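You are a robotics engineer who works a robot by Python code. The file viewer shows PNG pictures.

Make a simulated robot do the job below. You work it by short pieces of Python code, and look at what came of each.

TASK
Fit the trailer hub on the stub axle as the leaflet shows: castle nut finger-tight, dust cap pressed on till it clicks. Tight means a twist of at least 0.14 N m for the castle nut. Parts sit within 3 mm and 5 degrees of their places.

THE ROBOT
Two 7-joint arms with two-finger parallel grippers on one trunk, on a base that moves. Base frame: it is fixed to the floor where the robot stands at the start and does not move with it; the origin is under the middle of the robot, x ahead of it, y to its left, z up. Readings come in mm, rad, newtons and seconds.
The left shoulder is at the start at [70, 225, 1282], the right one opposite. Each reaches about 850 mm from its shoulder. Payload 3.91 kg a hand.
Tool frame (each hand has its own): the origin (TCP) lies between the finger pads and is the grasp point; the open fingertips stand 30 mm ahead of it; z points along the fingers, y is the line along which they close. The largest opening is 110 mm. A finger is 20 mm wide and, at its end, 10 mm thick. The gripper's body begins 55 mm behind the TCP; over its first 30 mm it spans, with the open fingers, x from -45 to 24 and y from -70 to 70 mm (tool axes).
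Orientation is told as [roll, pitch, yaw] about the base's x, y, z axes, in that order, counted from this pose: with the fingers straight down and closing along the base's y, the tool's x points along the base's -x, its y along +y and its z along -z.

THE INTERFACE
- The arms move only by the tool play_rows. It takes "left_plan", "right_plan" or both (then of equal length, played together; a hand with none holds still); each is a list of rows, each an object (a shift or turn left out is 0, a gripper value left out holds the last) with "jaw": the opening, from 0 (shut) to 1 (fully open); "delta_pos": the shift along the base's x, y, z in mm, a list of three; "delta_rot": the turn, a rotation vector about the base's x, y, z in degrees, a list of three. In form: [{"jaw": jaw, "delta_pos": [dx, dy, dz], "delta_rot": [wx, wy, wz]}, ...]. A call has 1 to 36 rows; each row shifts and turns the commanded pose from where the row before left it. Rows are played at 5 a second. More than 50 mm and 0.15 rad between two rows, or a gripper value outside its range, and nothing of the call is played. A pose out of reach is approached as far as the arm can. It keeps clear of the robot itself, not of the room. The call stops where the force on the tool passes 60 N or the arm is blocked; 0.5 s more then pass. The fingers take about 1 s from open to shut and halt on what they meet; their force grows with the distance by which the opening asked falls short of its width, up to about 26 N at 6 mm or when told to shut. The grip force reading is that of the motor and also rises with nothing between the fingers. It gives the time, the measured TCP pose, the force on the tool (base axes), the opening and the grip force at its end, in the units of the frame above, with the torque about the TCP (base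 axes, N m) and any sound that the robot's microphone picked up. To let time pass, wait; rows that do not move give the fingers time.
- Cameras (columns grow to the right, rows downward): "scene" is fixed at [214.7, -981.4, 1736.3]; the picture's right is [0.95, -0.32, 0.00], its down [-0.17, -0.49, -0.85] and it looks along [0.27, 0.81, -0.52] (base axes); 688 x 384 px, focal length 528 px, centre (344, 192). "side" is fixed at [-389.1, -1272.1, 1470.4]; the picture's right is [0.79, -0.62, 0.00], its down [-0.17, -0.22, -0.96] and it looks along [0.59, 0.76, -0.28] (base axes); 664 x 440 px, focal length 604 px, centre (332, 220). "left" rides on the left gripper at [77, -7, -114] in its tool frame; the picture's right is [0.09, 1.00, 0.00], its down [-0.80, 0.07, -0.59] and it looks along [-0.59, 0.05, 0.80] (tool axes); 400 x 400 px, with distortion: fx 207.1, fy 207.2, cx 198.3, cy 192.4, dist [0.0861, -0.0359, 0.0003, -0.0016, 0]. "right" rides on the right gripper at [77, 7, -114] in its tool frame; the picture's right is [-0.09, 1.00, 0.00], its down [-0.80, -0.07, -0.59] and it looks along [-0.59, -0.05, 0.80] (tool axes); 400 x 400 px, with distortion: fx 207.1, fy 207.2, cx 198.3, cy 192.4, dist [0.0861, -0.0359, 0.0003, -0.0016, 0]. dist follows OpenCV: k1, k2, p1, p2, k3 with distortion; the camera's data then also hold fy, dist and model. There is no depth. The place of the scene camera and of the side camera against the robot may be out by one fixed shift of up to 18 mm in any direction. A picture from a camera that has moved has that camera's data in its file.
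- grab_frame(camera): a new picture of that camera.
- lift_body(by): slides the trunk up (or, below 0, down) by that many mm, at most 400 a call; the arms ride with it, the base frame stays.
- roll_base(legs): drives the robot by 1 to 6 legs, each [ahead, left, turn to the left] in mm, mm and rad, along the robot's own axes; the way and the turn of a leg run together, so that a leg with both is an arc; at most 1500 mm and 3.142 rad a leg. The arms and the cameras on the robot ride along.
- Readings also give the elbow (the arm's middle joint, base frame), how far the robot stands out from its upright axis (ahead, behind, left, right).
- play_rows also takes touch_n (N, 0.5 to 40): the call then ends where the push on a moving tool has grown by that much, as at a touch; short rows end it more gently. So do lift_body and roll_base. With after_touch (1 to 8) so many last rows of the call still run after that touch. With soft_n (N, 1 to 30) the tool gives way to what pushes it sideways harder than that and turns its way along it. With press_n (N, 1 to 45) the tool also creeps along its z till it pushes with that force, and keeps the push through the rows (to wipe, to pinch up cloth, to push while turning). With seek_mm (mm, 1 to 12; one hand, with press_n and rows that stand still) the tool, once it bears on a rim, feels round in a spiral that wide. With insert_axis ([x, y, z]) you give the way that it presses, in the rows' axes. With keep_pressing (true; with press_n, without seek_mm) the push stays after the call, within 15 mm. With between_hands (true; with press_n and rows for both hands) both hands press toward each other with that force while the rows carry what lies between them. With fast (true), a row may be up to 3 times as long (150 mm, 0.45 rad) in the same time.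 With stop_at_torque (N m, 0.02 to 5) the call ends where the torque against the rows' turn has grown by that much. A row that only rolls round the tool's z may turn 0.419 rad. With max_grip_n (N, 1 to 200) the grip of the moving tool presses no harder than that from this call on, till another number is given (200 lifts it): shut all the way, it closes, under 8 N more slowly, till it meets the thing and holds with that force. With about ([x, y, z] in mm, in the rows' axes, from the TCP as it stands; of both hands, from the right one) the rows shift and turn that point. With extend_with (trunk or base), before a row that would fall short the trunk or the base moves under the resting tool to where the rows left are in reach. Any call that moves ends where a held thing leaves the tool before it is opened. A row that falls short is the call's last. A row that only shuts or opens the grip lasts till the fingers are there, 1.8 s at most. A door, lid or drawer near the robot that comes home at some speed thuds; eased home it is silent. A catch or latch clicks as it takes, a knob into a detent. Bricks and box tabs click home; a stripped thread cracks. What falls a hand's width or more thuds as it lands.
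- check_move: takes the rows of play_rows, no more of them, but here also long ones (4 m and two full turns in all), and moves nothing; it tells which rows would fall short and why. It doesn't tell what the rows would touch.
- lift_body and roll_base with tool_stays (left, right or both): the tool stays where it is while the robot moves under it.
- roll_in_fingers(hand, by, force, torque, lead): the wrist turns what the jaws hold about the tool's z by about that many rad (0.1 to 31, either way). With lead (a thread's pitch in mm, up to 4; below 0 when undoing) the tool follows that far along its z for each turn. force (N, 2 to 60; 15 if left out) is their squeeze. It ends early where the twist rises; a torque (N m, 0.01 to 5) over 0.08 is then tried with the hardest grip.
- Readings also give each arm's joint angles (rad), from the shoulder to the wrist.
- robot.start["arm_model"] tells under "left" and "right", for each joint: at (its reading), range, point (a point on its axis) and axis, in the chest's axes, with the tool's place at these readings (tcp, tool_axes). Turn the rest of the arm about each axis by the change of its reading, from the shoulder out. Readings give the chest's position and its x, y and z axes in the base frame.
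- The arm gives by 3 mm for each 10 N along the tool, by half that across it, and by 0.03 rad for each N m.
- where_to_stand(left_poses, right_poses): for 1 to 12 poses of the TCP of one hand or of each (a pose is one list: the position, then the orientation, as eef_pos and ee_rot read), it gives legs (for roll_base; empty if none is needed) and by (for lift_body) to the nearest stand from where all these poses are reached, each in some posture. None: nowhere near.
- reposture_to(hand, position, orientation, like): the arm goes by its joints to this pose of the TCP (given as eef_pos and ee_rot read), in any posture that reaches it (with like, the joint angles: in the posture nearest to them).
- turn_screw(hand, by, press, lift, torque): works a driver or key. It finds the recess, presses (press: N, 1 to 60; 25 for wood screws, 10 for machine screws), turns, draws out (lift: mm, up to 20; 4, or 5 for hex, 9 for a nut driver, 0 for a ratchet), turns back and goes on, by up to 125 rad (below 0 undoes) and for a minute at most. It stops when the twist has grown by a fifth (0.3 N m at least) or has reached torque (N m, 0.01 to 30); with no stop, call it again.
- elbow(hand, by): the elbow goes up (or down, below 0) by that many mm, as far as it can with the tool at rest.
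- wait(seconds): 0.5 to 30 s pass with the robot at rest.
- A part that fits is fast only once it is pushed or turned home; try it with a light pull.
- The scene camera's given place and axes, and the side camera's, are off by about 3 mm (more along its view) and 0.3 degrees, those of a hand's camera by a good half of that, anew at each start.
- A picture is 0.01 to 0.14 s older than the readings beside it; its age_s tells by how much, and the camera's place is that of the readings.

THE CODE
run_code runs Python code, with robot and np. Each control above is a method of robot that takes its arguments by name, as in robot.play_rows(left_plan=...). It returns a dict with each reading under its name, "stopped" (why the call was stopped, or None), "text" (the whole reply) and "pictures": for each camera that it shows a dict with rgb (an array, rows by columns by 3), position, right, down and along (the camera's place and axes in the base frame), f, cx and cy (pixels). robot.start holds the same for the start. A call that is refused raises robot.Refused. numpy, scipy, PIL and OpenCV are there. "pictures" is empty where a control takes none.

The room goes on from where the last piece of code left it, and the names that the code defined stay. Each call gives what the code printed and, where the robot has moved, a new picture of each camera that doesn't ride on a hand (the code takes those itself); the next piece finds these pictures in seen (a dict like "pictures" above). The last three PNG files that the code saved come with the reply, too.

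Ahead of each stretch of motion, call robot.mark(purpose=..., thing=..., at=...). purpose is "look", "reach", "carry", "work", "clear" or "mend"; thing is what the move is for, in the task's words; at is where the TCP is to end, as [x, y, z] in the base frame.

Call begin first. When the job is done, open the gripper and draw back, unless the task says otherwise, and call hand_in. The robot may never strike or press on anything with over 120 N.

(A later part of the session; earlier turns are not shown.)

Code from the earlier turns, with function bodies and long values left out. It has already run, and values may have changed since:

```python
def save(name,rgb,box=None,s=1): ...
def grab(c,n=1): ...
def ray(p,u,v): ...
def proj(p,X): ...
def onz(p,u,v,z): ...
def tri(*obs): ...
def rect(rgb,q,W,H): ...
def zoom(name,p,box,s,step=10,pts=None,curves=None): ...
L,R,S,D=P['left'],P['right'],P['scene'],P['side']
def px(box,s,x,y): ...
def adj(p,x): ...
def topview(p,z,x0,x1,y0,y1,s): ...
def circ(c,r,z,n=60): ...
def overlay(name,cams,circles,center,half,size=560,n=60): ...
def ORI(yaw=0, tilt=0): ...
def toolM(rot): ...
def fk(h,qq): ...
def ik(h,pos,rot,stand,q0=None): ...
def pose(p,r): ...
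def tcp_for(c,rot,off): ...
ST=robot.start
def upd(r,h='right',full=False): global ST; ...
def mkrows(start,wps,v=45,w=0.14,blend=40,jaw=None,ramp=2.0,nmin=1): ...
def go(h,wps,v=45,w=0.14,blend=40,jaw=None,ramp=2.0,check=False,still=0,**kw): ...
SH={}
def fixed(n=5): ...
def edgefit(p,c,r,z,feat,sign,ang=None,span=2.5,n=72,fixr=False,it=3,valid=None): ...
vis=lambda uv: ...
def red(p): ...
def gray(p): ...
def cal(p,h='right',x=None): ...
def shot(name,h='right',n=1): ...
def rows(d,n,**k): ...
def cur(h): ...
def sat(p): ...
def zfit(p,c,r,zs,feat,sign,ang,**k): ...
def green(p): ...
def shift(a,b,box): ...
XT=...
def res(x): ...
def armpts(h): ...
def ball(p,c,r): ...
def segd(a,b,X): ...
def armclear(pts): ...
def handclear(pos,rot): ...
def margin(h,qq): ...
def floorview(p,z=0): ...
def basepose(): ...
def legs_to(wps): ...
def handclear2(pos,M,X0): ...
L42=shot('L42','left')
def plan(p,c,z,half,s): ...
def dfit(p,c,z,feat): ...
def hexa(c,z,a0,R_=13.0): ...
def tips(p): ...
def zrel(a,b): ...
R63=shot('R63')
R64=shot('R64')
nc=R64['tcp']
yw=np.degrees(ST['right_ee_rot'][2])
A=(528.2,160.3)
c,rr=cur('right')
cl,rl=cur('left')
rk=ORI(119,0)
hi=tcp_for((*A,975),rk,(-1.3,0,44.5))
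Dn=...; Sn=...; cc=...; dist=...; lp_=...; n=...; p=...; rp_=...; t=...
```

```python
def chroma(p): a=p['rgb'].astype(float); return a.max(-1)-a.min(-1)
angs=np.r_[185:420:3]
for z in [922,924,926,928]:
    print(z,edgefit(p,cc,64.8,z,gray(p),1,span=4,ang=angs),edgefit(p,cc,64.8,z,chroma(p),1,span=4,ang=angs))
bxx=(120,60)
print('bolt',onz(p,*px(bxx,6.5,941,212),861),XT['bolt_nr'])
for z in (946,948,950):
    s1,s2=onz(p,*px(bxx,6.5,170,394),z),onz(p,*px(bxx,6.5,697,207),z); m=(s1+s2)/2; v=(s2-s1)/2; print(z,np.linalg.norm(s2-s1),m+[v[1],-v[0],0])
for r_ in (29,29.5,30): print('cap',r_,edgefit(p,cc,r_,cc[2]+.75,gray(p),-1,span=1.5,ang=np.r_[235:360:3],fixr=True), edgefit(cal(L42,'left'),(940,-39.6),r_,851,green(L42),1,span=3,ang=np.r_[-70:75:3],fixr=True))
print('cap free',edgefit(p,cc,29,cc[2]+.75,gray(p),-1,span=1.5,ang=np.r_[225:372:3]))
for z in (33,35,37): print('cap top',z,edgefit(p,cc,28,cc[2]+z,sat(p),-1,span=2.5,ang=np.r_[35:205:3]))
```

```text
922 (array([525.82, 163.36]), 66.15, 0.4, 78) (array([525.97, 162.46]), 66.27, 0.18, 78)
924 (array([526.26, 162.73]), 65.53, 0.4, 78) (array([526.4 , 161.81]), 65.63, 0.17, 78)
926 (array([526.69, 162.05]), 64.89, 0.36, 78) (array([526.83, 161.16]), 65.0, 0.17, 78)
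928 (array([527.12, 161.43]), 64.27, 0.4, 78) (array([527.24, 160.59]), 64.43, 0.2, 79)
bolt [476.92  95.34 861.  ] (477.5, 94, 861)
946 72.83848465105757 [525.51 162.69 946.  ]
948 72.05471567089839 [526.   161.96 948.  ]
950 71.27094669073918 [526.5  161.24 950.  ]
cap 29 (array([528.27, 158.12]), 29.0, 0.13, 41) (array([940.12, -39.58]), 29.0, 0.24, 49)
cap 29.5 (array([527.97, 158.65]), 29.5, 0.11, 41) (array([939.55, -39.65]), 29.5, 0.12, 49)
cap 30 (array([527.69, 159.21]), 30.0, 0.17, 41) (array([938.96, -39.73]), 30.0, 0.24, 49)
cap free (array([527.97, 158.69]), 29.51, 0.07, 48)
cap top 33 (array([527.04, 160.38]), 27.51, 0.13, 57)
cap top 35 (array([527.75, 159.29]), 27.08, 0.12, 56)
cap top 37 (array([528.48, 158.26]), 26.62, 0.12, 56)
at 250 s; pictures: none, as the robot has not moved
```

```python
r=upd(robot.play_rows(left_plan=rows([-0.6,1.1,-1.5],2)+rows([0,0,-1.2],16),touch_n=8),'left')
def capcheck(name):
    global p,cc,Sn,Dn
    q=shot(name,'left'); p=cal(q,'left'); Sn,Dn=fixed(1); cc=q['tcp']+toolM(q['rot'])@[-1.3,0,44.5]
    fc=edgefit(p,cc,29.5,cc[2]+.75,gray(p),-1,span=2,ang=np.r_[225:372:3]); fh=edgefit(p,cc,64.8,926.5,chroma(p),1,span=4,ang=angs)
    print('cap bottom',cc[2],fc,'hub',fh,'hub-cap',fh[0]-fc[0])
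    overlay('a.png',[p,Sn,Dn],[],[*A,965],62,n=20)
capcheck('L66')
```

```text
t 254.4 left pos [ 527.9  160.3 1002.6] rpy [  0.     0.11 119.18] F [0.9, -1.7, -0.1] T [-0.01, -0.04, 0.02] open 57.9 grip 25.7 stopped stopped in row 18 (left hand): the force on the tool changed by as much as was asked; the commanded pose now lies on the row's line, as far along as the tool got
   | left joints allow a turn about the tool's z of: [1.745, -4.363]
   | stopped in row 18 (left hand): the force on the tool changed by as much as was asked; the commanded pose now lies on the row's line, as far along as the tool got
L66 tcp(cam) [ 529.56  159.42 1000.15] minus reading [ 1.66 -0.88 -2.45]
cap bottom 955.6437171042943 (array([528.83, 160.65]), 29.66, 0.09, 48) hub (array([529.72, 159.35]), 63.74, 0.17, 79) hub-cap [ 0.89 -1.3 ]
at 254 s; pictures: scene, side, a.png
```

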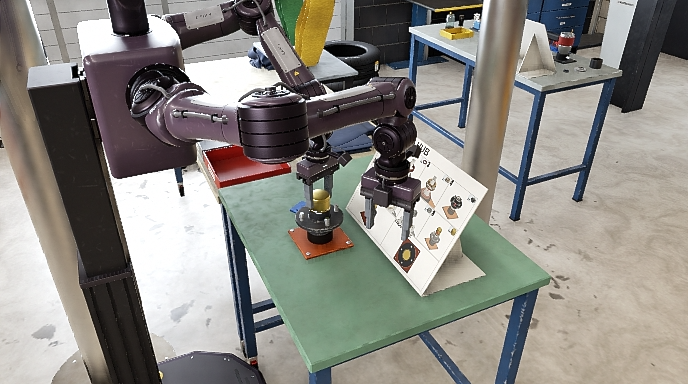

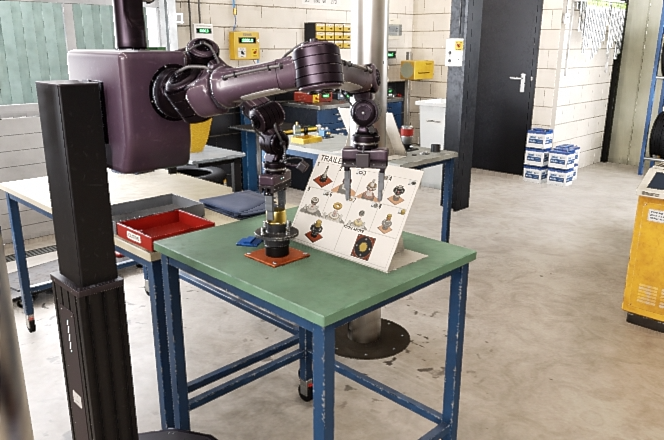

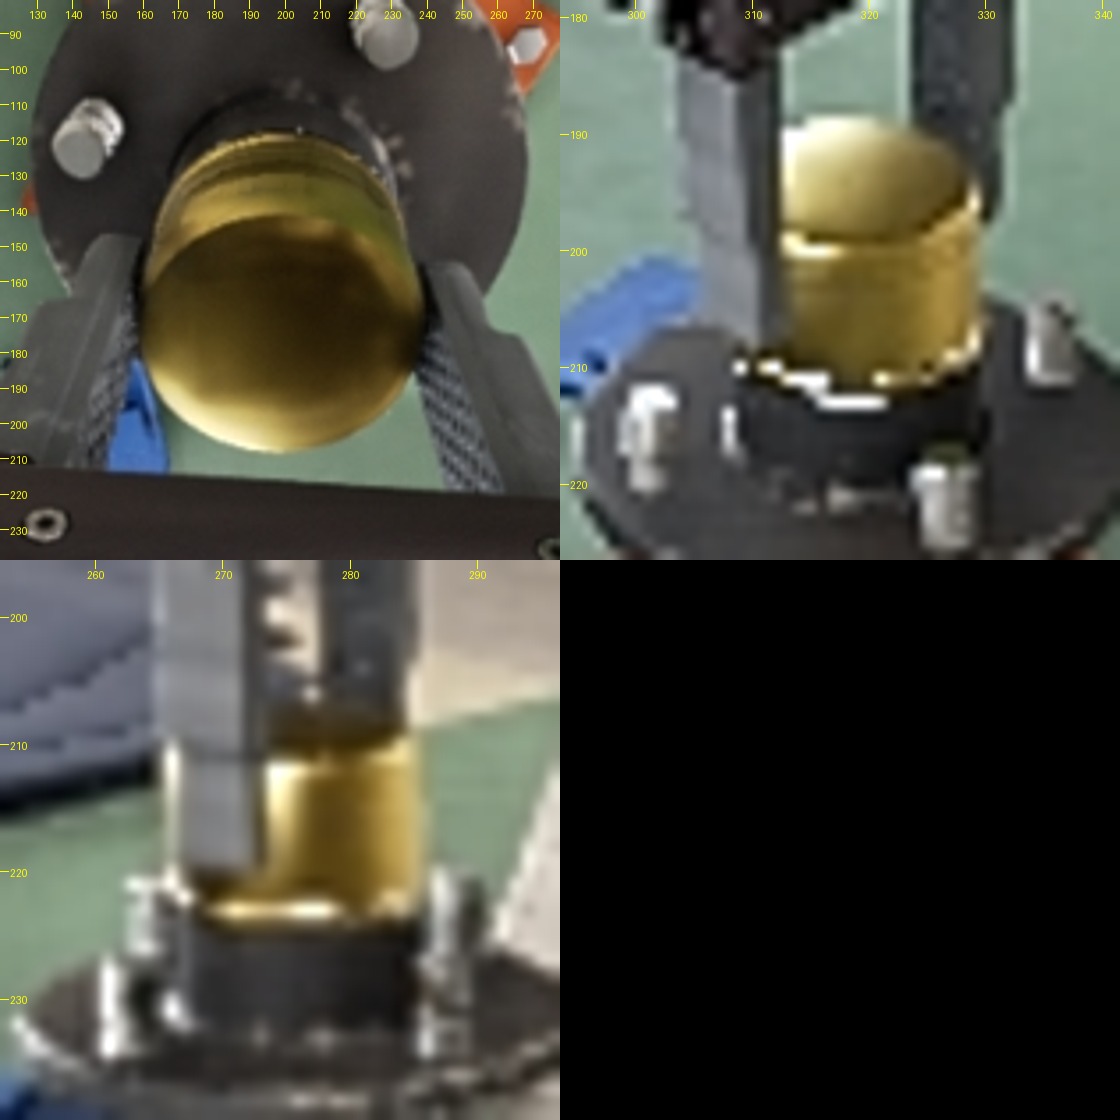

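```python
robot.mark(purpose='work',thing='dust cap',at=[528.7,159.7,1000])
r=upd(robot.play_rows(left_plan=rows([0,0,0],8),press_n=32),'left',full=True)
capcheck('L67')
```

```text
time: 256.4
left_eef_pos: [529.5, 161.8, 980.1]
left_ee_rot: [0.002, 0.002, 2.082]
left_force: [-0.5, -0.3, 14.8]
left_mean force: [-0.47, -0.41, 14.67]
left_torque: [-0.01, 0.02, 0.11]
left_opening: 58.2
left_grip_force: 25.9
left_joint angles: [1.778, -0.136, -2.194, 1.492, -0.932, 0.251, -1.105]
left_elbow: [430.9, 386.7, 1402.9]
right_eef_pos: [584.3, -160.6, 1110.7]
right_ee_rot: [-0.008, -0.01, -2.419]
right_force: [-0.1, -0.8, -0.1]
right_mean force: [0.02, 0.02, -0.02]
right_torque: [0.02, 0.0, -0.05]
right_opening: 69.7
right_grip_force: 0.1
right_joint angles: [2.187, 1.187, -2.262, 1.778, -1.428, 0.195, -1.648]
right_elbow: [336.2, -295.5, 1416.3]
left joints allow a turn about the tool's z of: [1.571, -4.363]
trunk travel left (down, up): [-848.0, 92.0]
robot x, y, heading: [90.1, 179.1, 0.122]
stands out: [542.0, 265.0, 284.0, 574.0]
chest position: [97.8, 176.1, 1352.5]
chest axes: [[0.9927, 0.1203, -0.0028], [-0.1203, 0.9927, 0.002], [0.003, -0.0017, 1.0]]
heard: snap
L67 tcp(cam) [528.64 159.12 980.56] minus reading [-0.86 -2.68  0.46]
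cap bottom 936.0580340662214 (array([527.49, 160.  ]), 30.14, 0.56, 41) hub (array([527.94, 160.55]), 65.16, 0.32, 78) hub-cap [0.45 0.55]
at 256 s; pictures: scene, side, a.png
```

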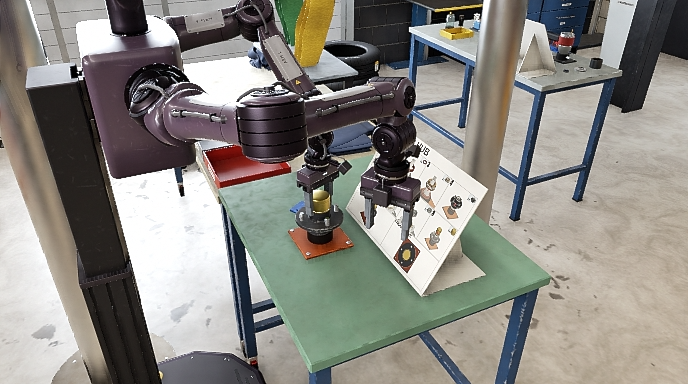

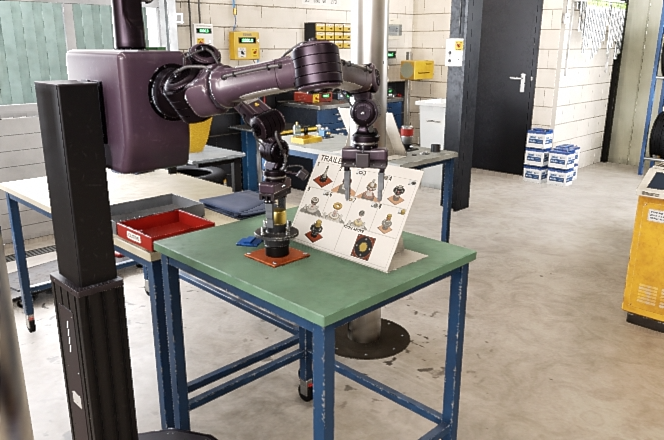

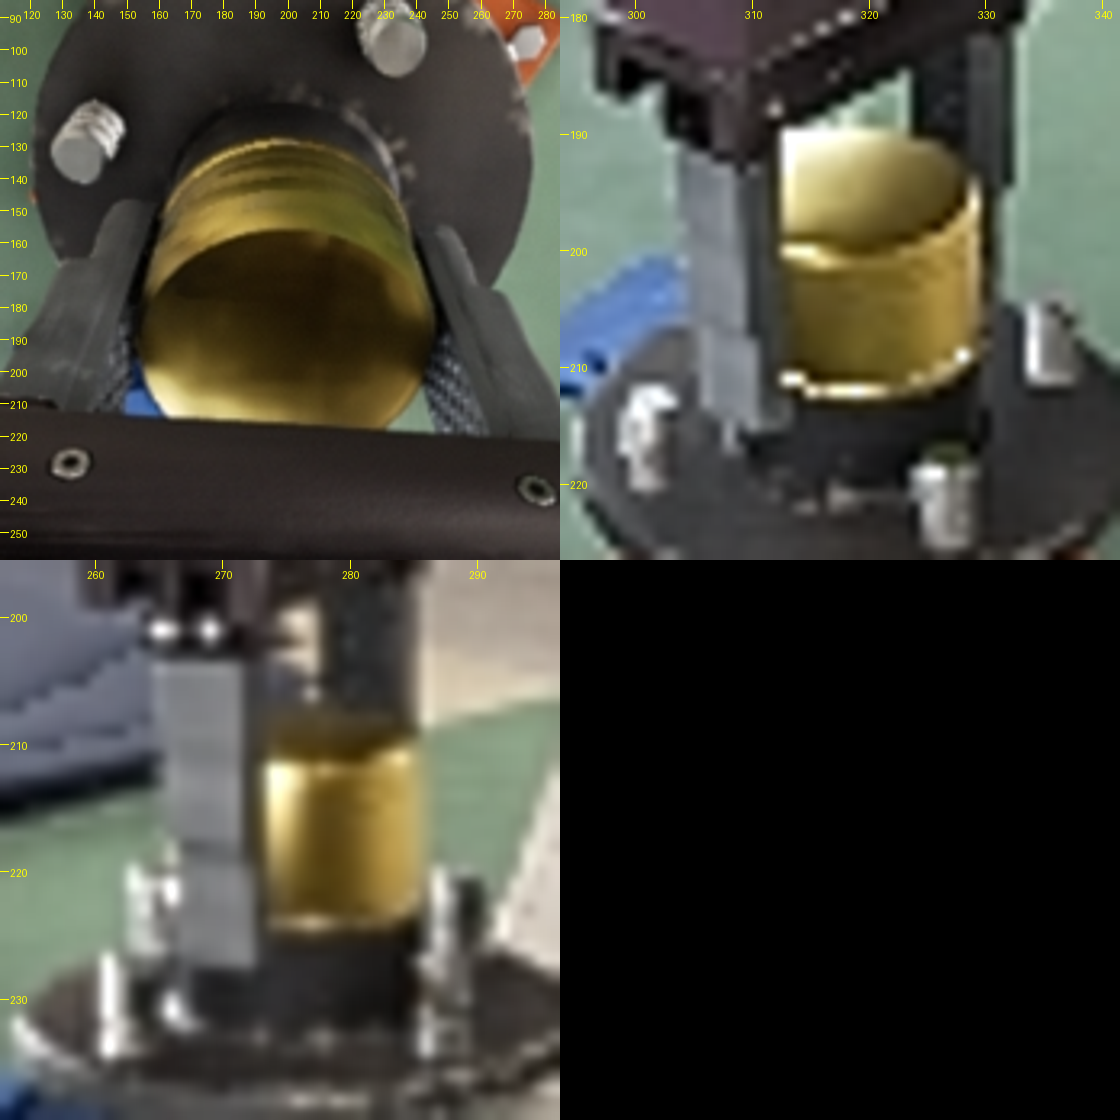

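```python
S_before=Sn
r=upd(robot.play_rows(left_plan=rows([0,0,2.1],3)+rows([0,0,0],3)),'left')
capcheck('L68')
```

```text
t 257.7 left pos [529.5 161.8 980.1] rpy [  0.11   0.11 119.29] F [1.3, -2.5, -0.3] T [-0.06, -0.04, 0.07] open 57.8 grip 25.9 stopped None
   | left_mean force: [0.92, -1.87, -0.48]
   | right_mean force: [-0.13, 0.15, -0.09]
   | left joints allow a turn about the tool's z of: [1.571, -4.363]
L68 tcp(cam) [528.54 159.02 980.56] minus reading [-0.96 -2.78  0.46]
cap bottom 936.0580340662214 (array([525.57, 165.21]), 32.74, 0.67, 38) hub (array([527.97, 160.44]), 65.15, 0.26, 77) hub-cap [ 2.41 -4.77]
at 258 s; pictures: scene, side, a.png
```

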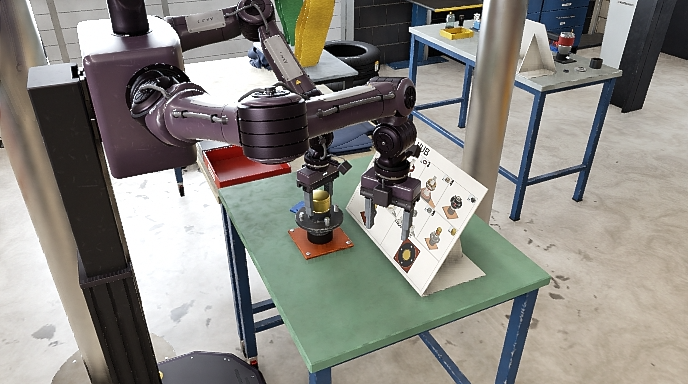

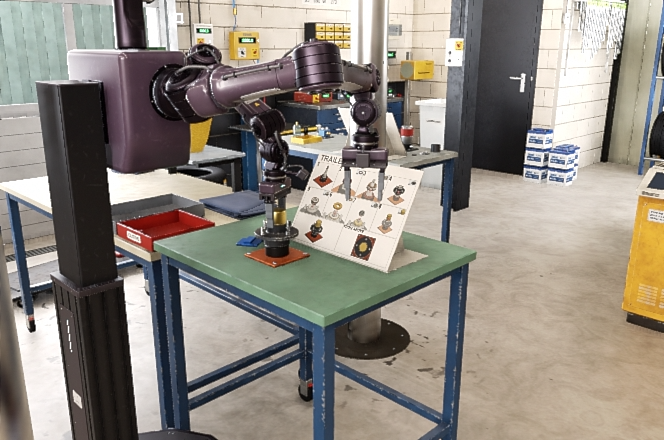

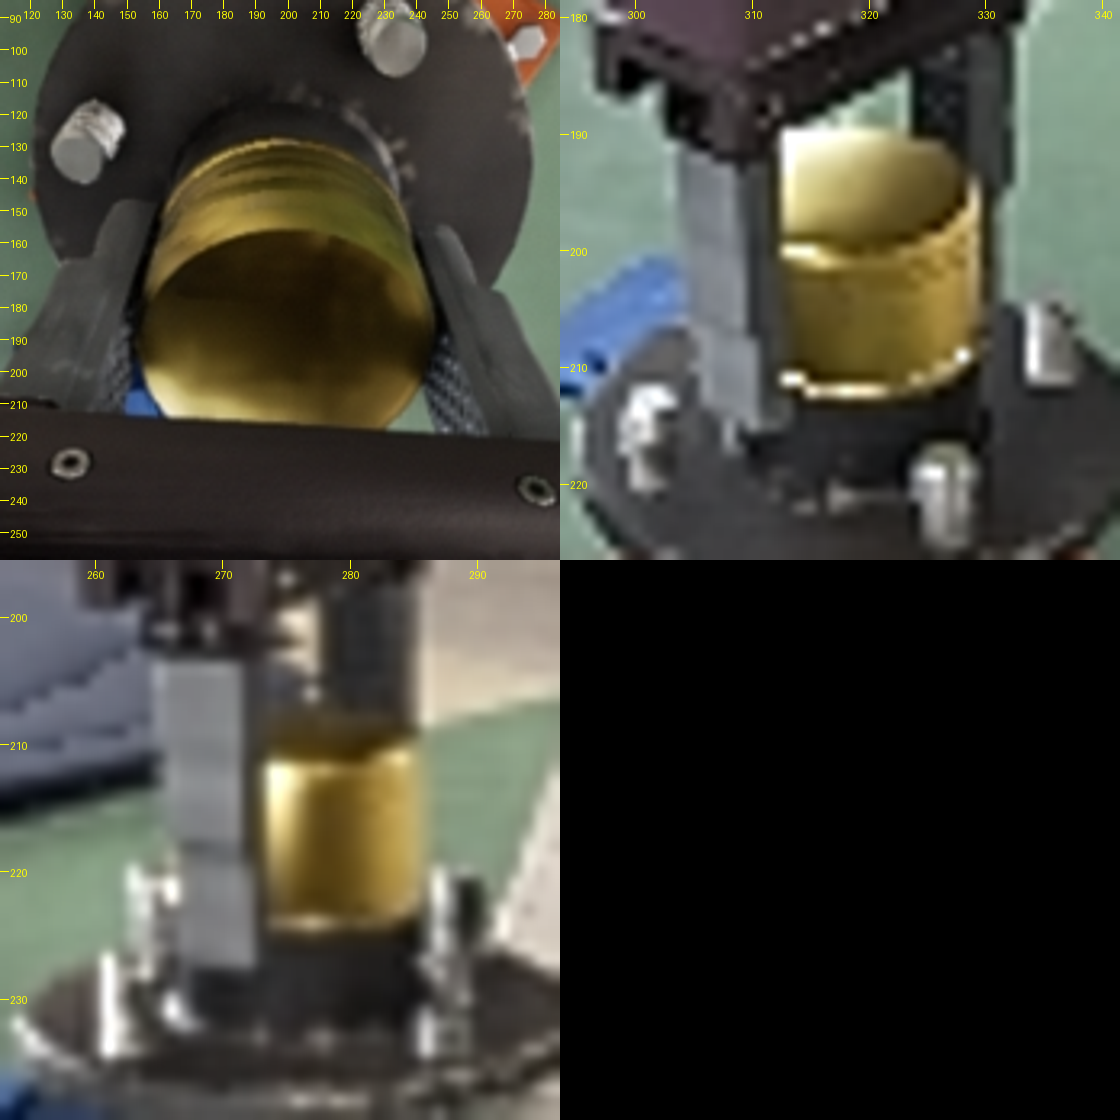

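```python
r=upd(robot.play_rows(left_plan=rows([0,0,0.9],2)+rows([0,0,0],4)),'left')
capcheck('L69'); print(shift(SH['L68'],SH['L69'],(115,105,160,150)),shift(SH['L68'],SH['L69'],(165,115,230,175)))
```

```text
t 259.0 left pos [529.4 161.8 980.1] rpy [  0.11   0.11 119.18] F [1.8, -2.3, -6.6] T [-0.02, -0.09, 0.0] open 57.8 grip 26.3 stopped None
   | left_mean force: [1.57, -2.66, -6.1]
   | right_mean force: [0.05, -0.01, -0.02]
   | left joints allow a turn about the tool's z of: [1.745, -4.363]
L69 tcp(cam) [528.46 159.11 980.56] minus reading [-0.94 -2.69  0.46]
cap bottom 936.0580340662214 (array([526.42, 163.02]), 31.59, 0.9, 36) hub (array([527.87, 160.53]), 65.16, 0.27, 78) hub-cap [ 1.45 -2.49]
[0.52 0.42] [-0.02 -0.03]
at 259 s; pictures: scene, side, a.png
```

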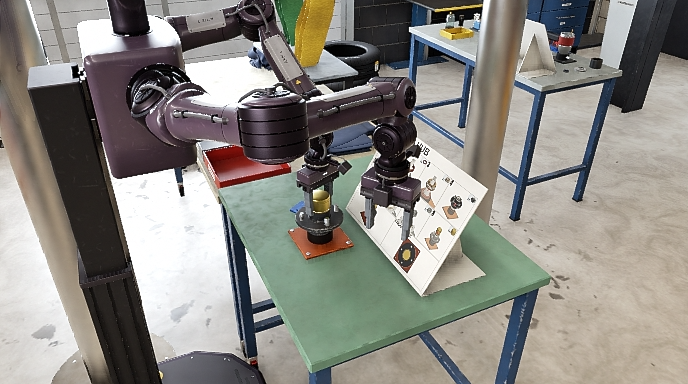

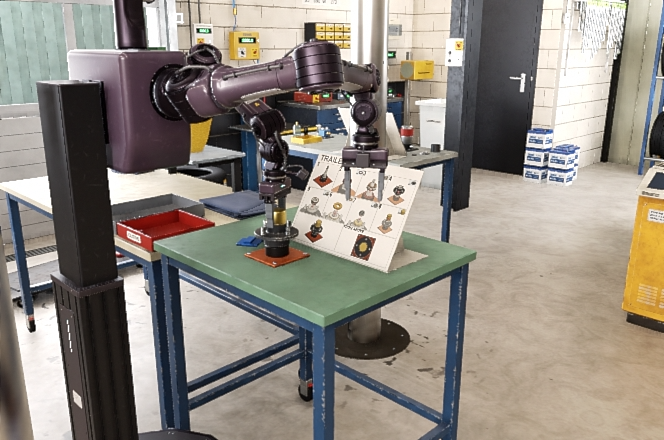

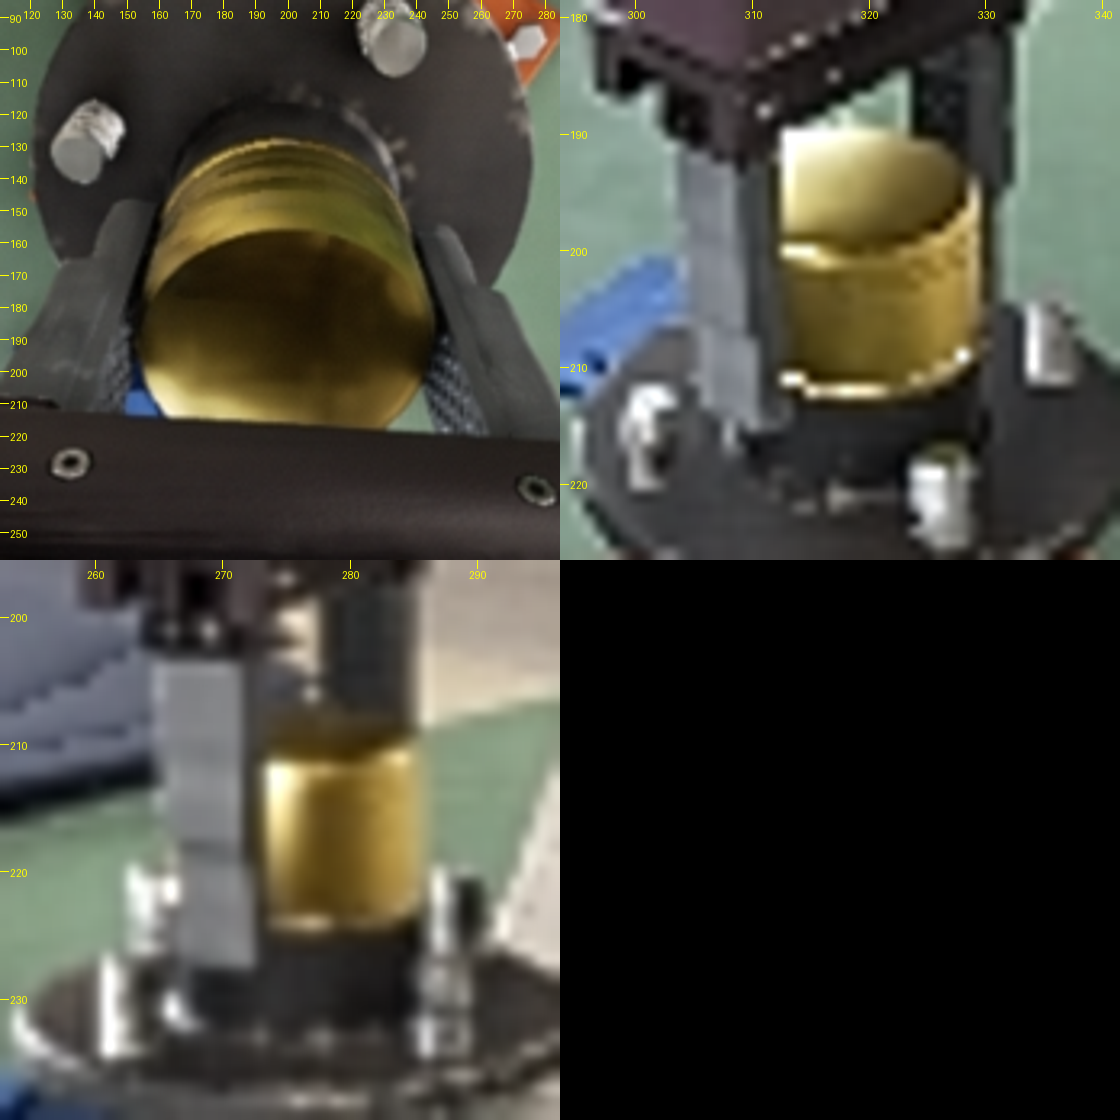

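```python
robot.mark(purpose='clear',thing='dust cap',at=[480,290,1170])
r=upd(robot.play_rows(left_plan=[{'delta_pos':[0,0,-1.5]},{'jaw':72/110}]),'left')
c,rl=cur('left')
r=go('left',[([c[0],c[1],1085],rl),([480,290,1170],rl)],blend=35,v=35)
L70=shot('L70','left'); p=cal(L70,'left'); Sn,Dn=fixed(1)
A=(528.2,160.2)
overlay('a.png',[Sn,Dn,p],[(A,29.5,955.5),(A,28,991)],[*A,930],100,n=16)
zoom('b.png',np.hstack([S['rgb'][100:330,220:560],Sn['rgb'][100:330,220:560]]),(0,0,680,230),2,step=0)
df=np.abs(Dn['rgb'].astype(float)-D['rgb']).mean(-1); save('c.png',np.clip(df*3,0,255),(60,130,490,340),2.7)
```

```text
t 260.1 left pos [527.1 160.6 980.3] rpy [  0.11   0.   119.18] F [-0.4, 0.1, -0.4] T [-0.01, -0.01, 0.0] open 71.8 grip 0.0 stopped None
   | left joints allow a turn about the tool's z of: [1.571, -4.363]
t 262.5 left pos [ 482.2  289.9 1172.1] rpy [  0.     0.06 119.  ] F [0.0, 0.3, -0.4] T [-0.01, 0.01, -0.01] open 71.8 grip 0.0 stopped None
   | left joints allow a turn about the tool's z of: [1.92, -4.189]
L70 tcp(cam) [ 482.    288.15 1170.82] minus reading [-0.2  -1.75 -1.28]
at 262 s; pictures: scene, side, a.png, b.png, c.png
```

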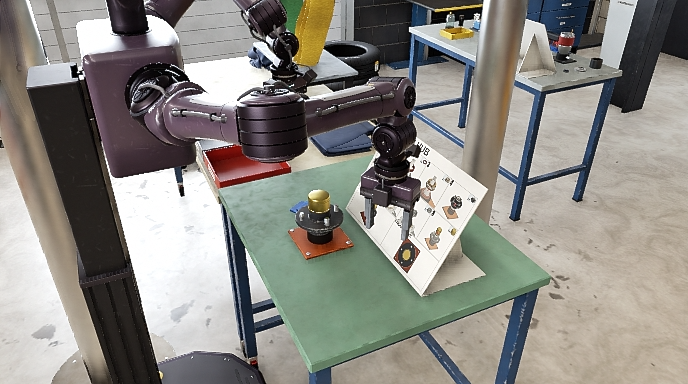

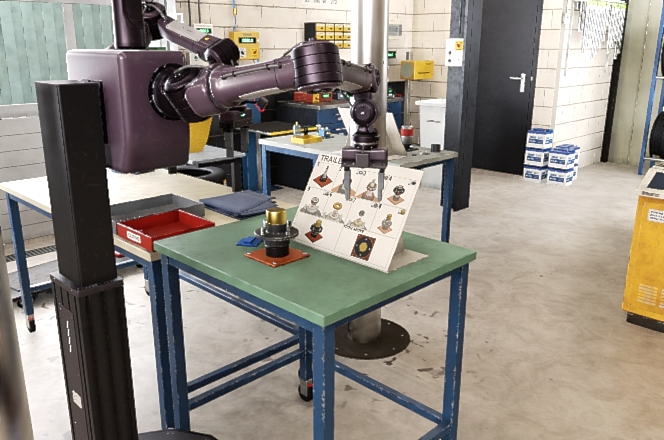

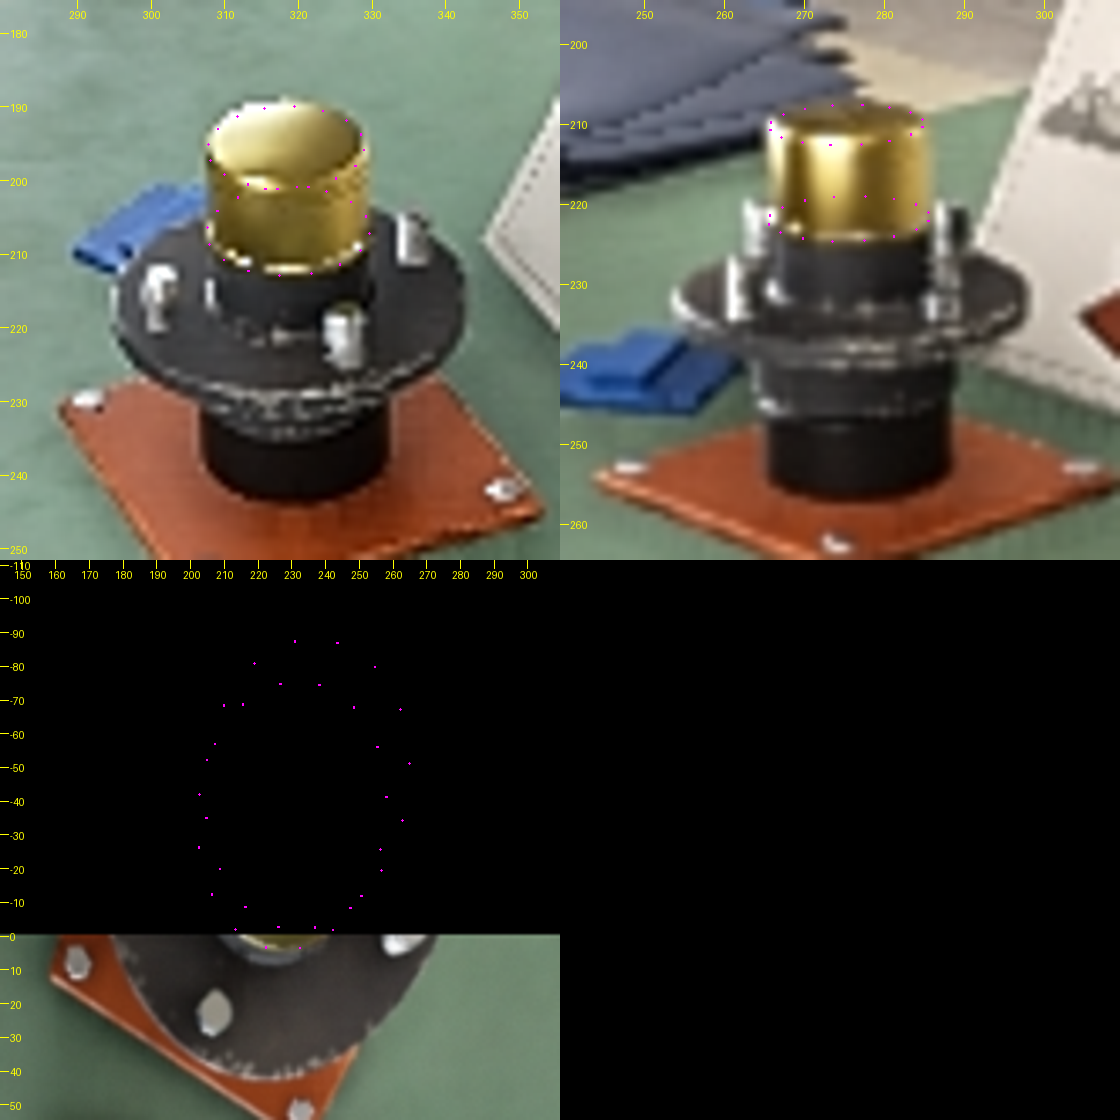

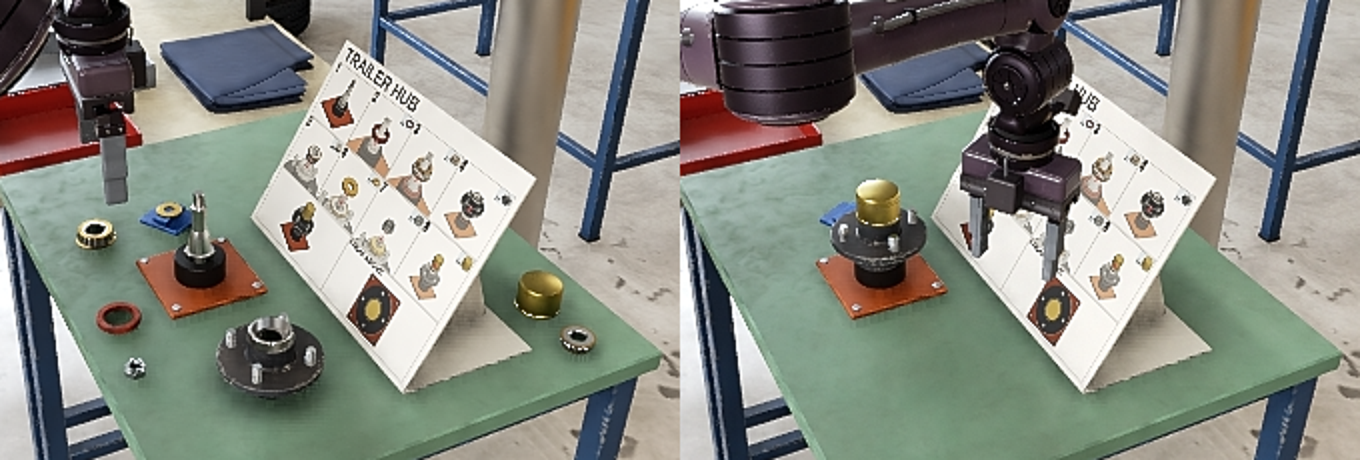

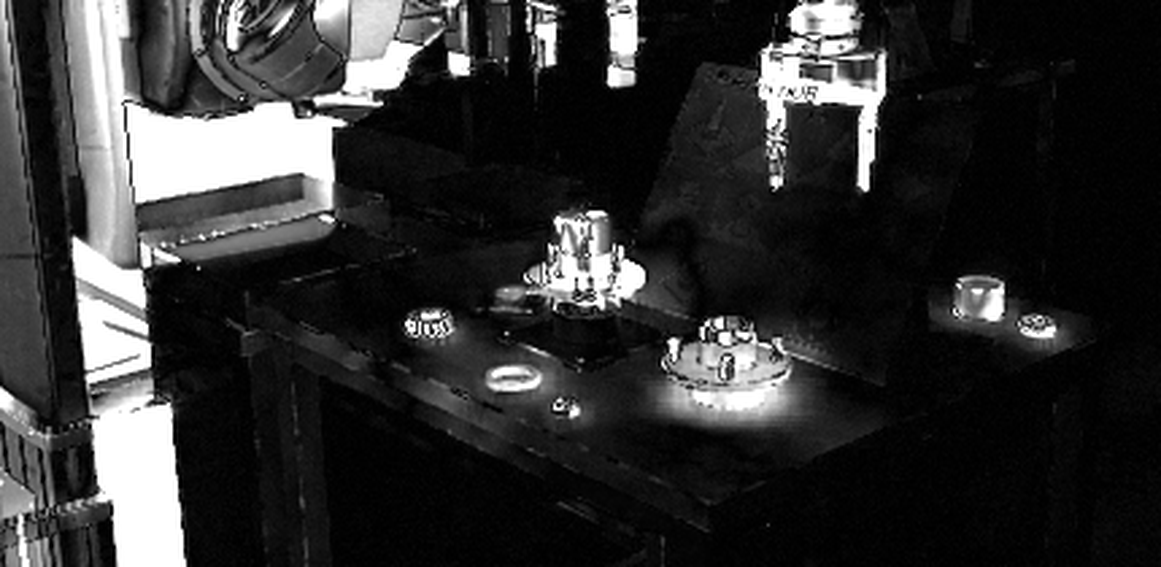

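Request:
hand_in()

```text
Handed in.
```

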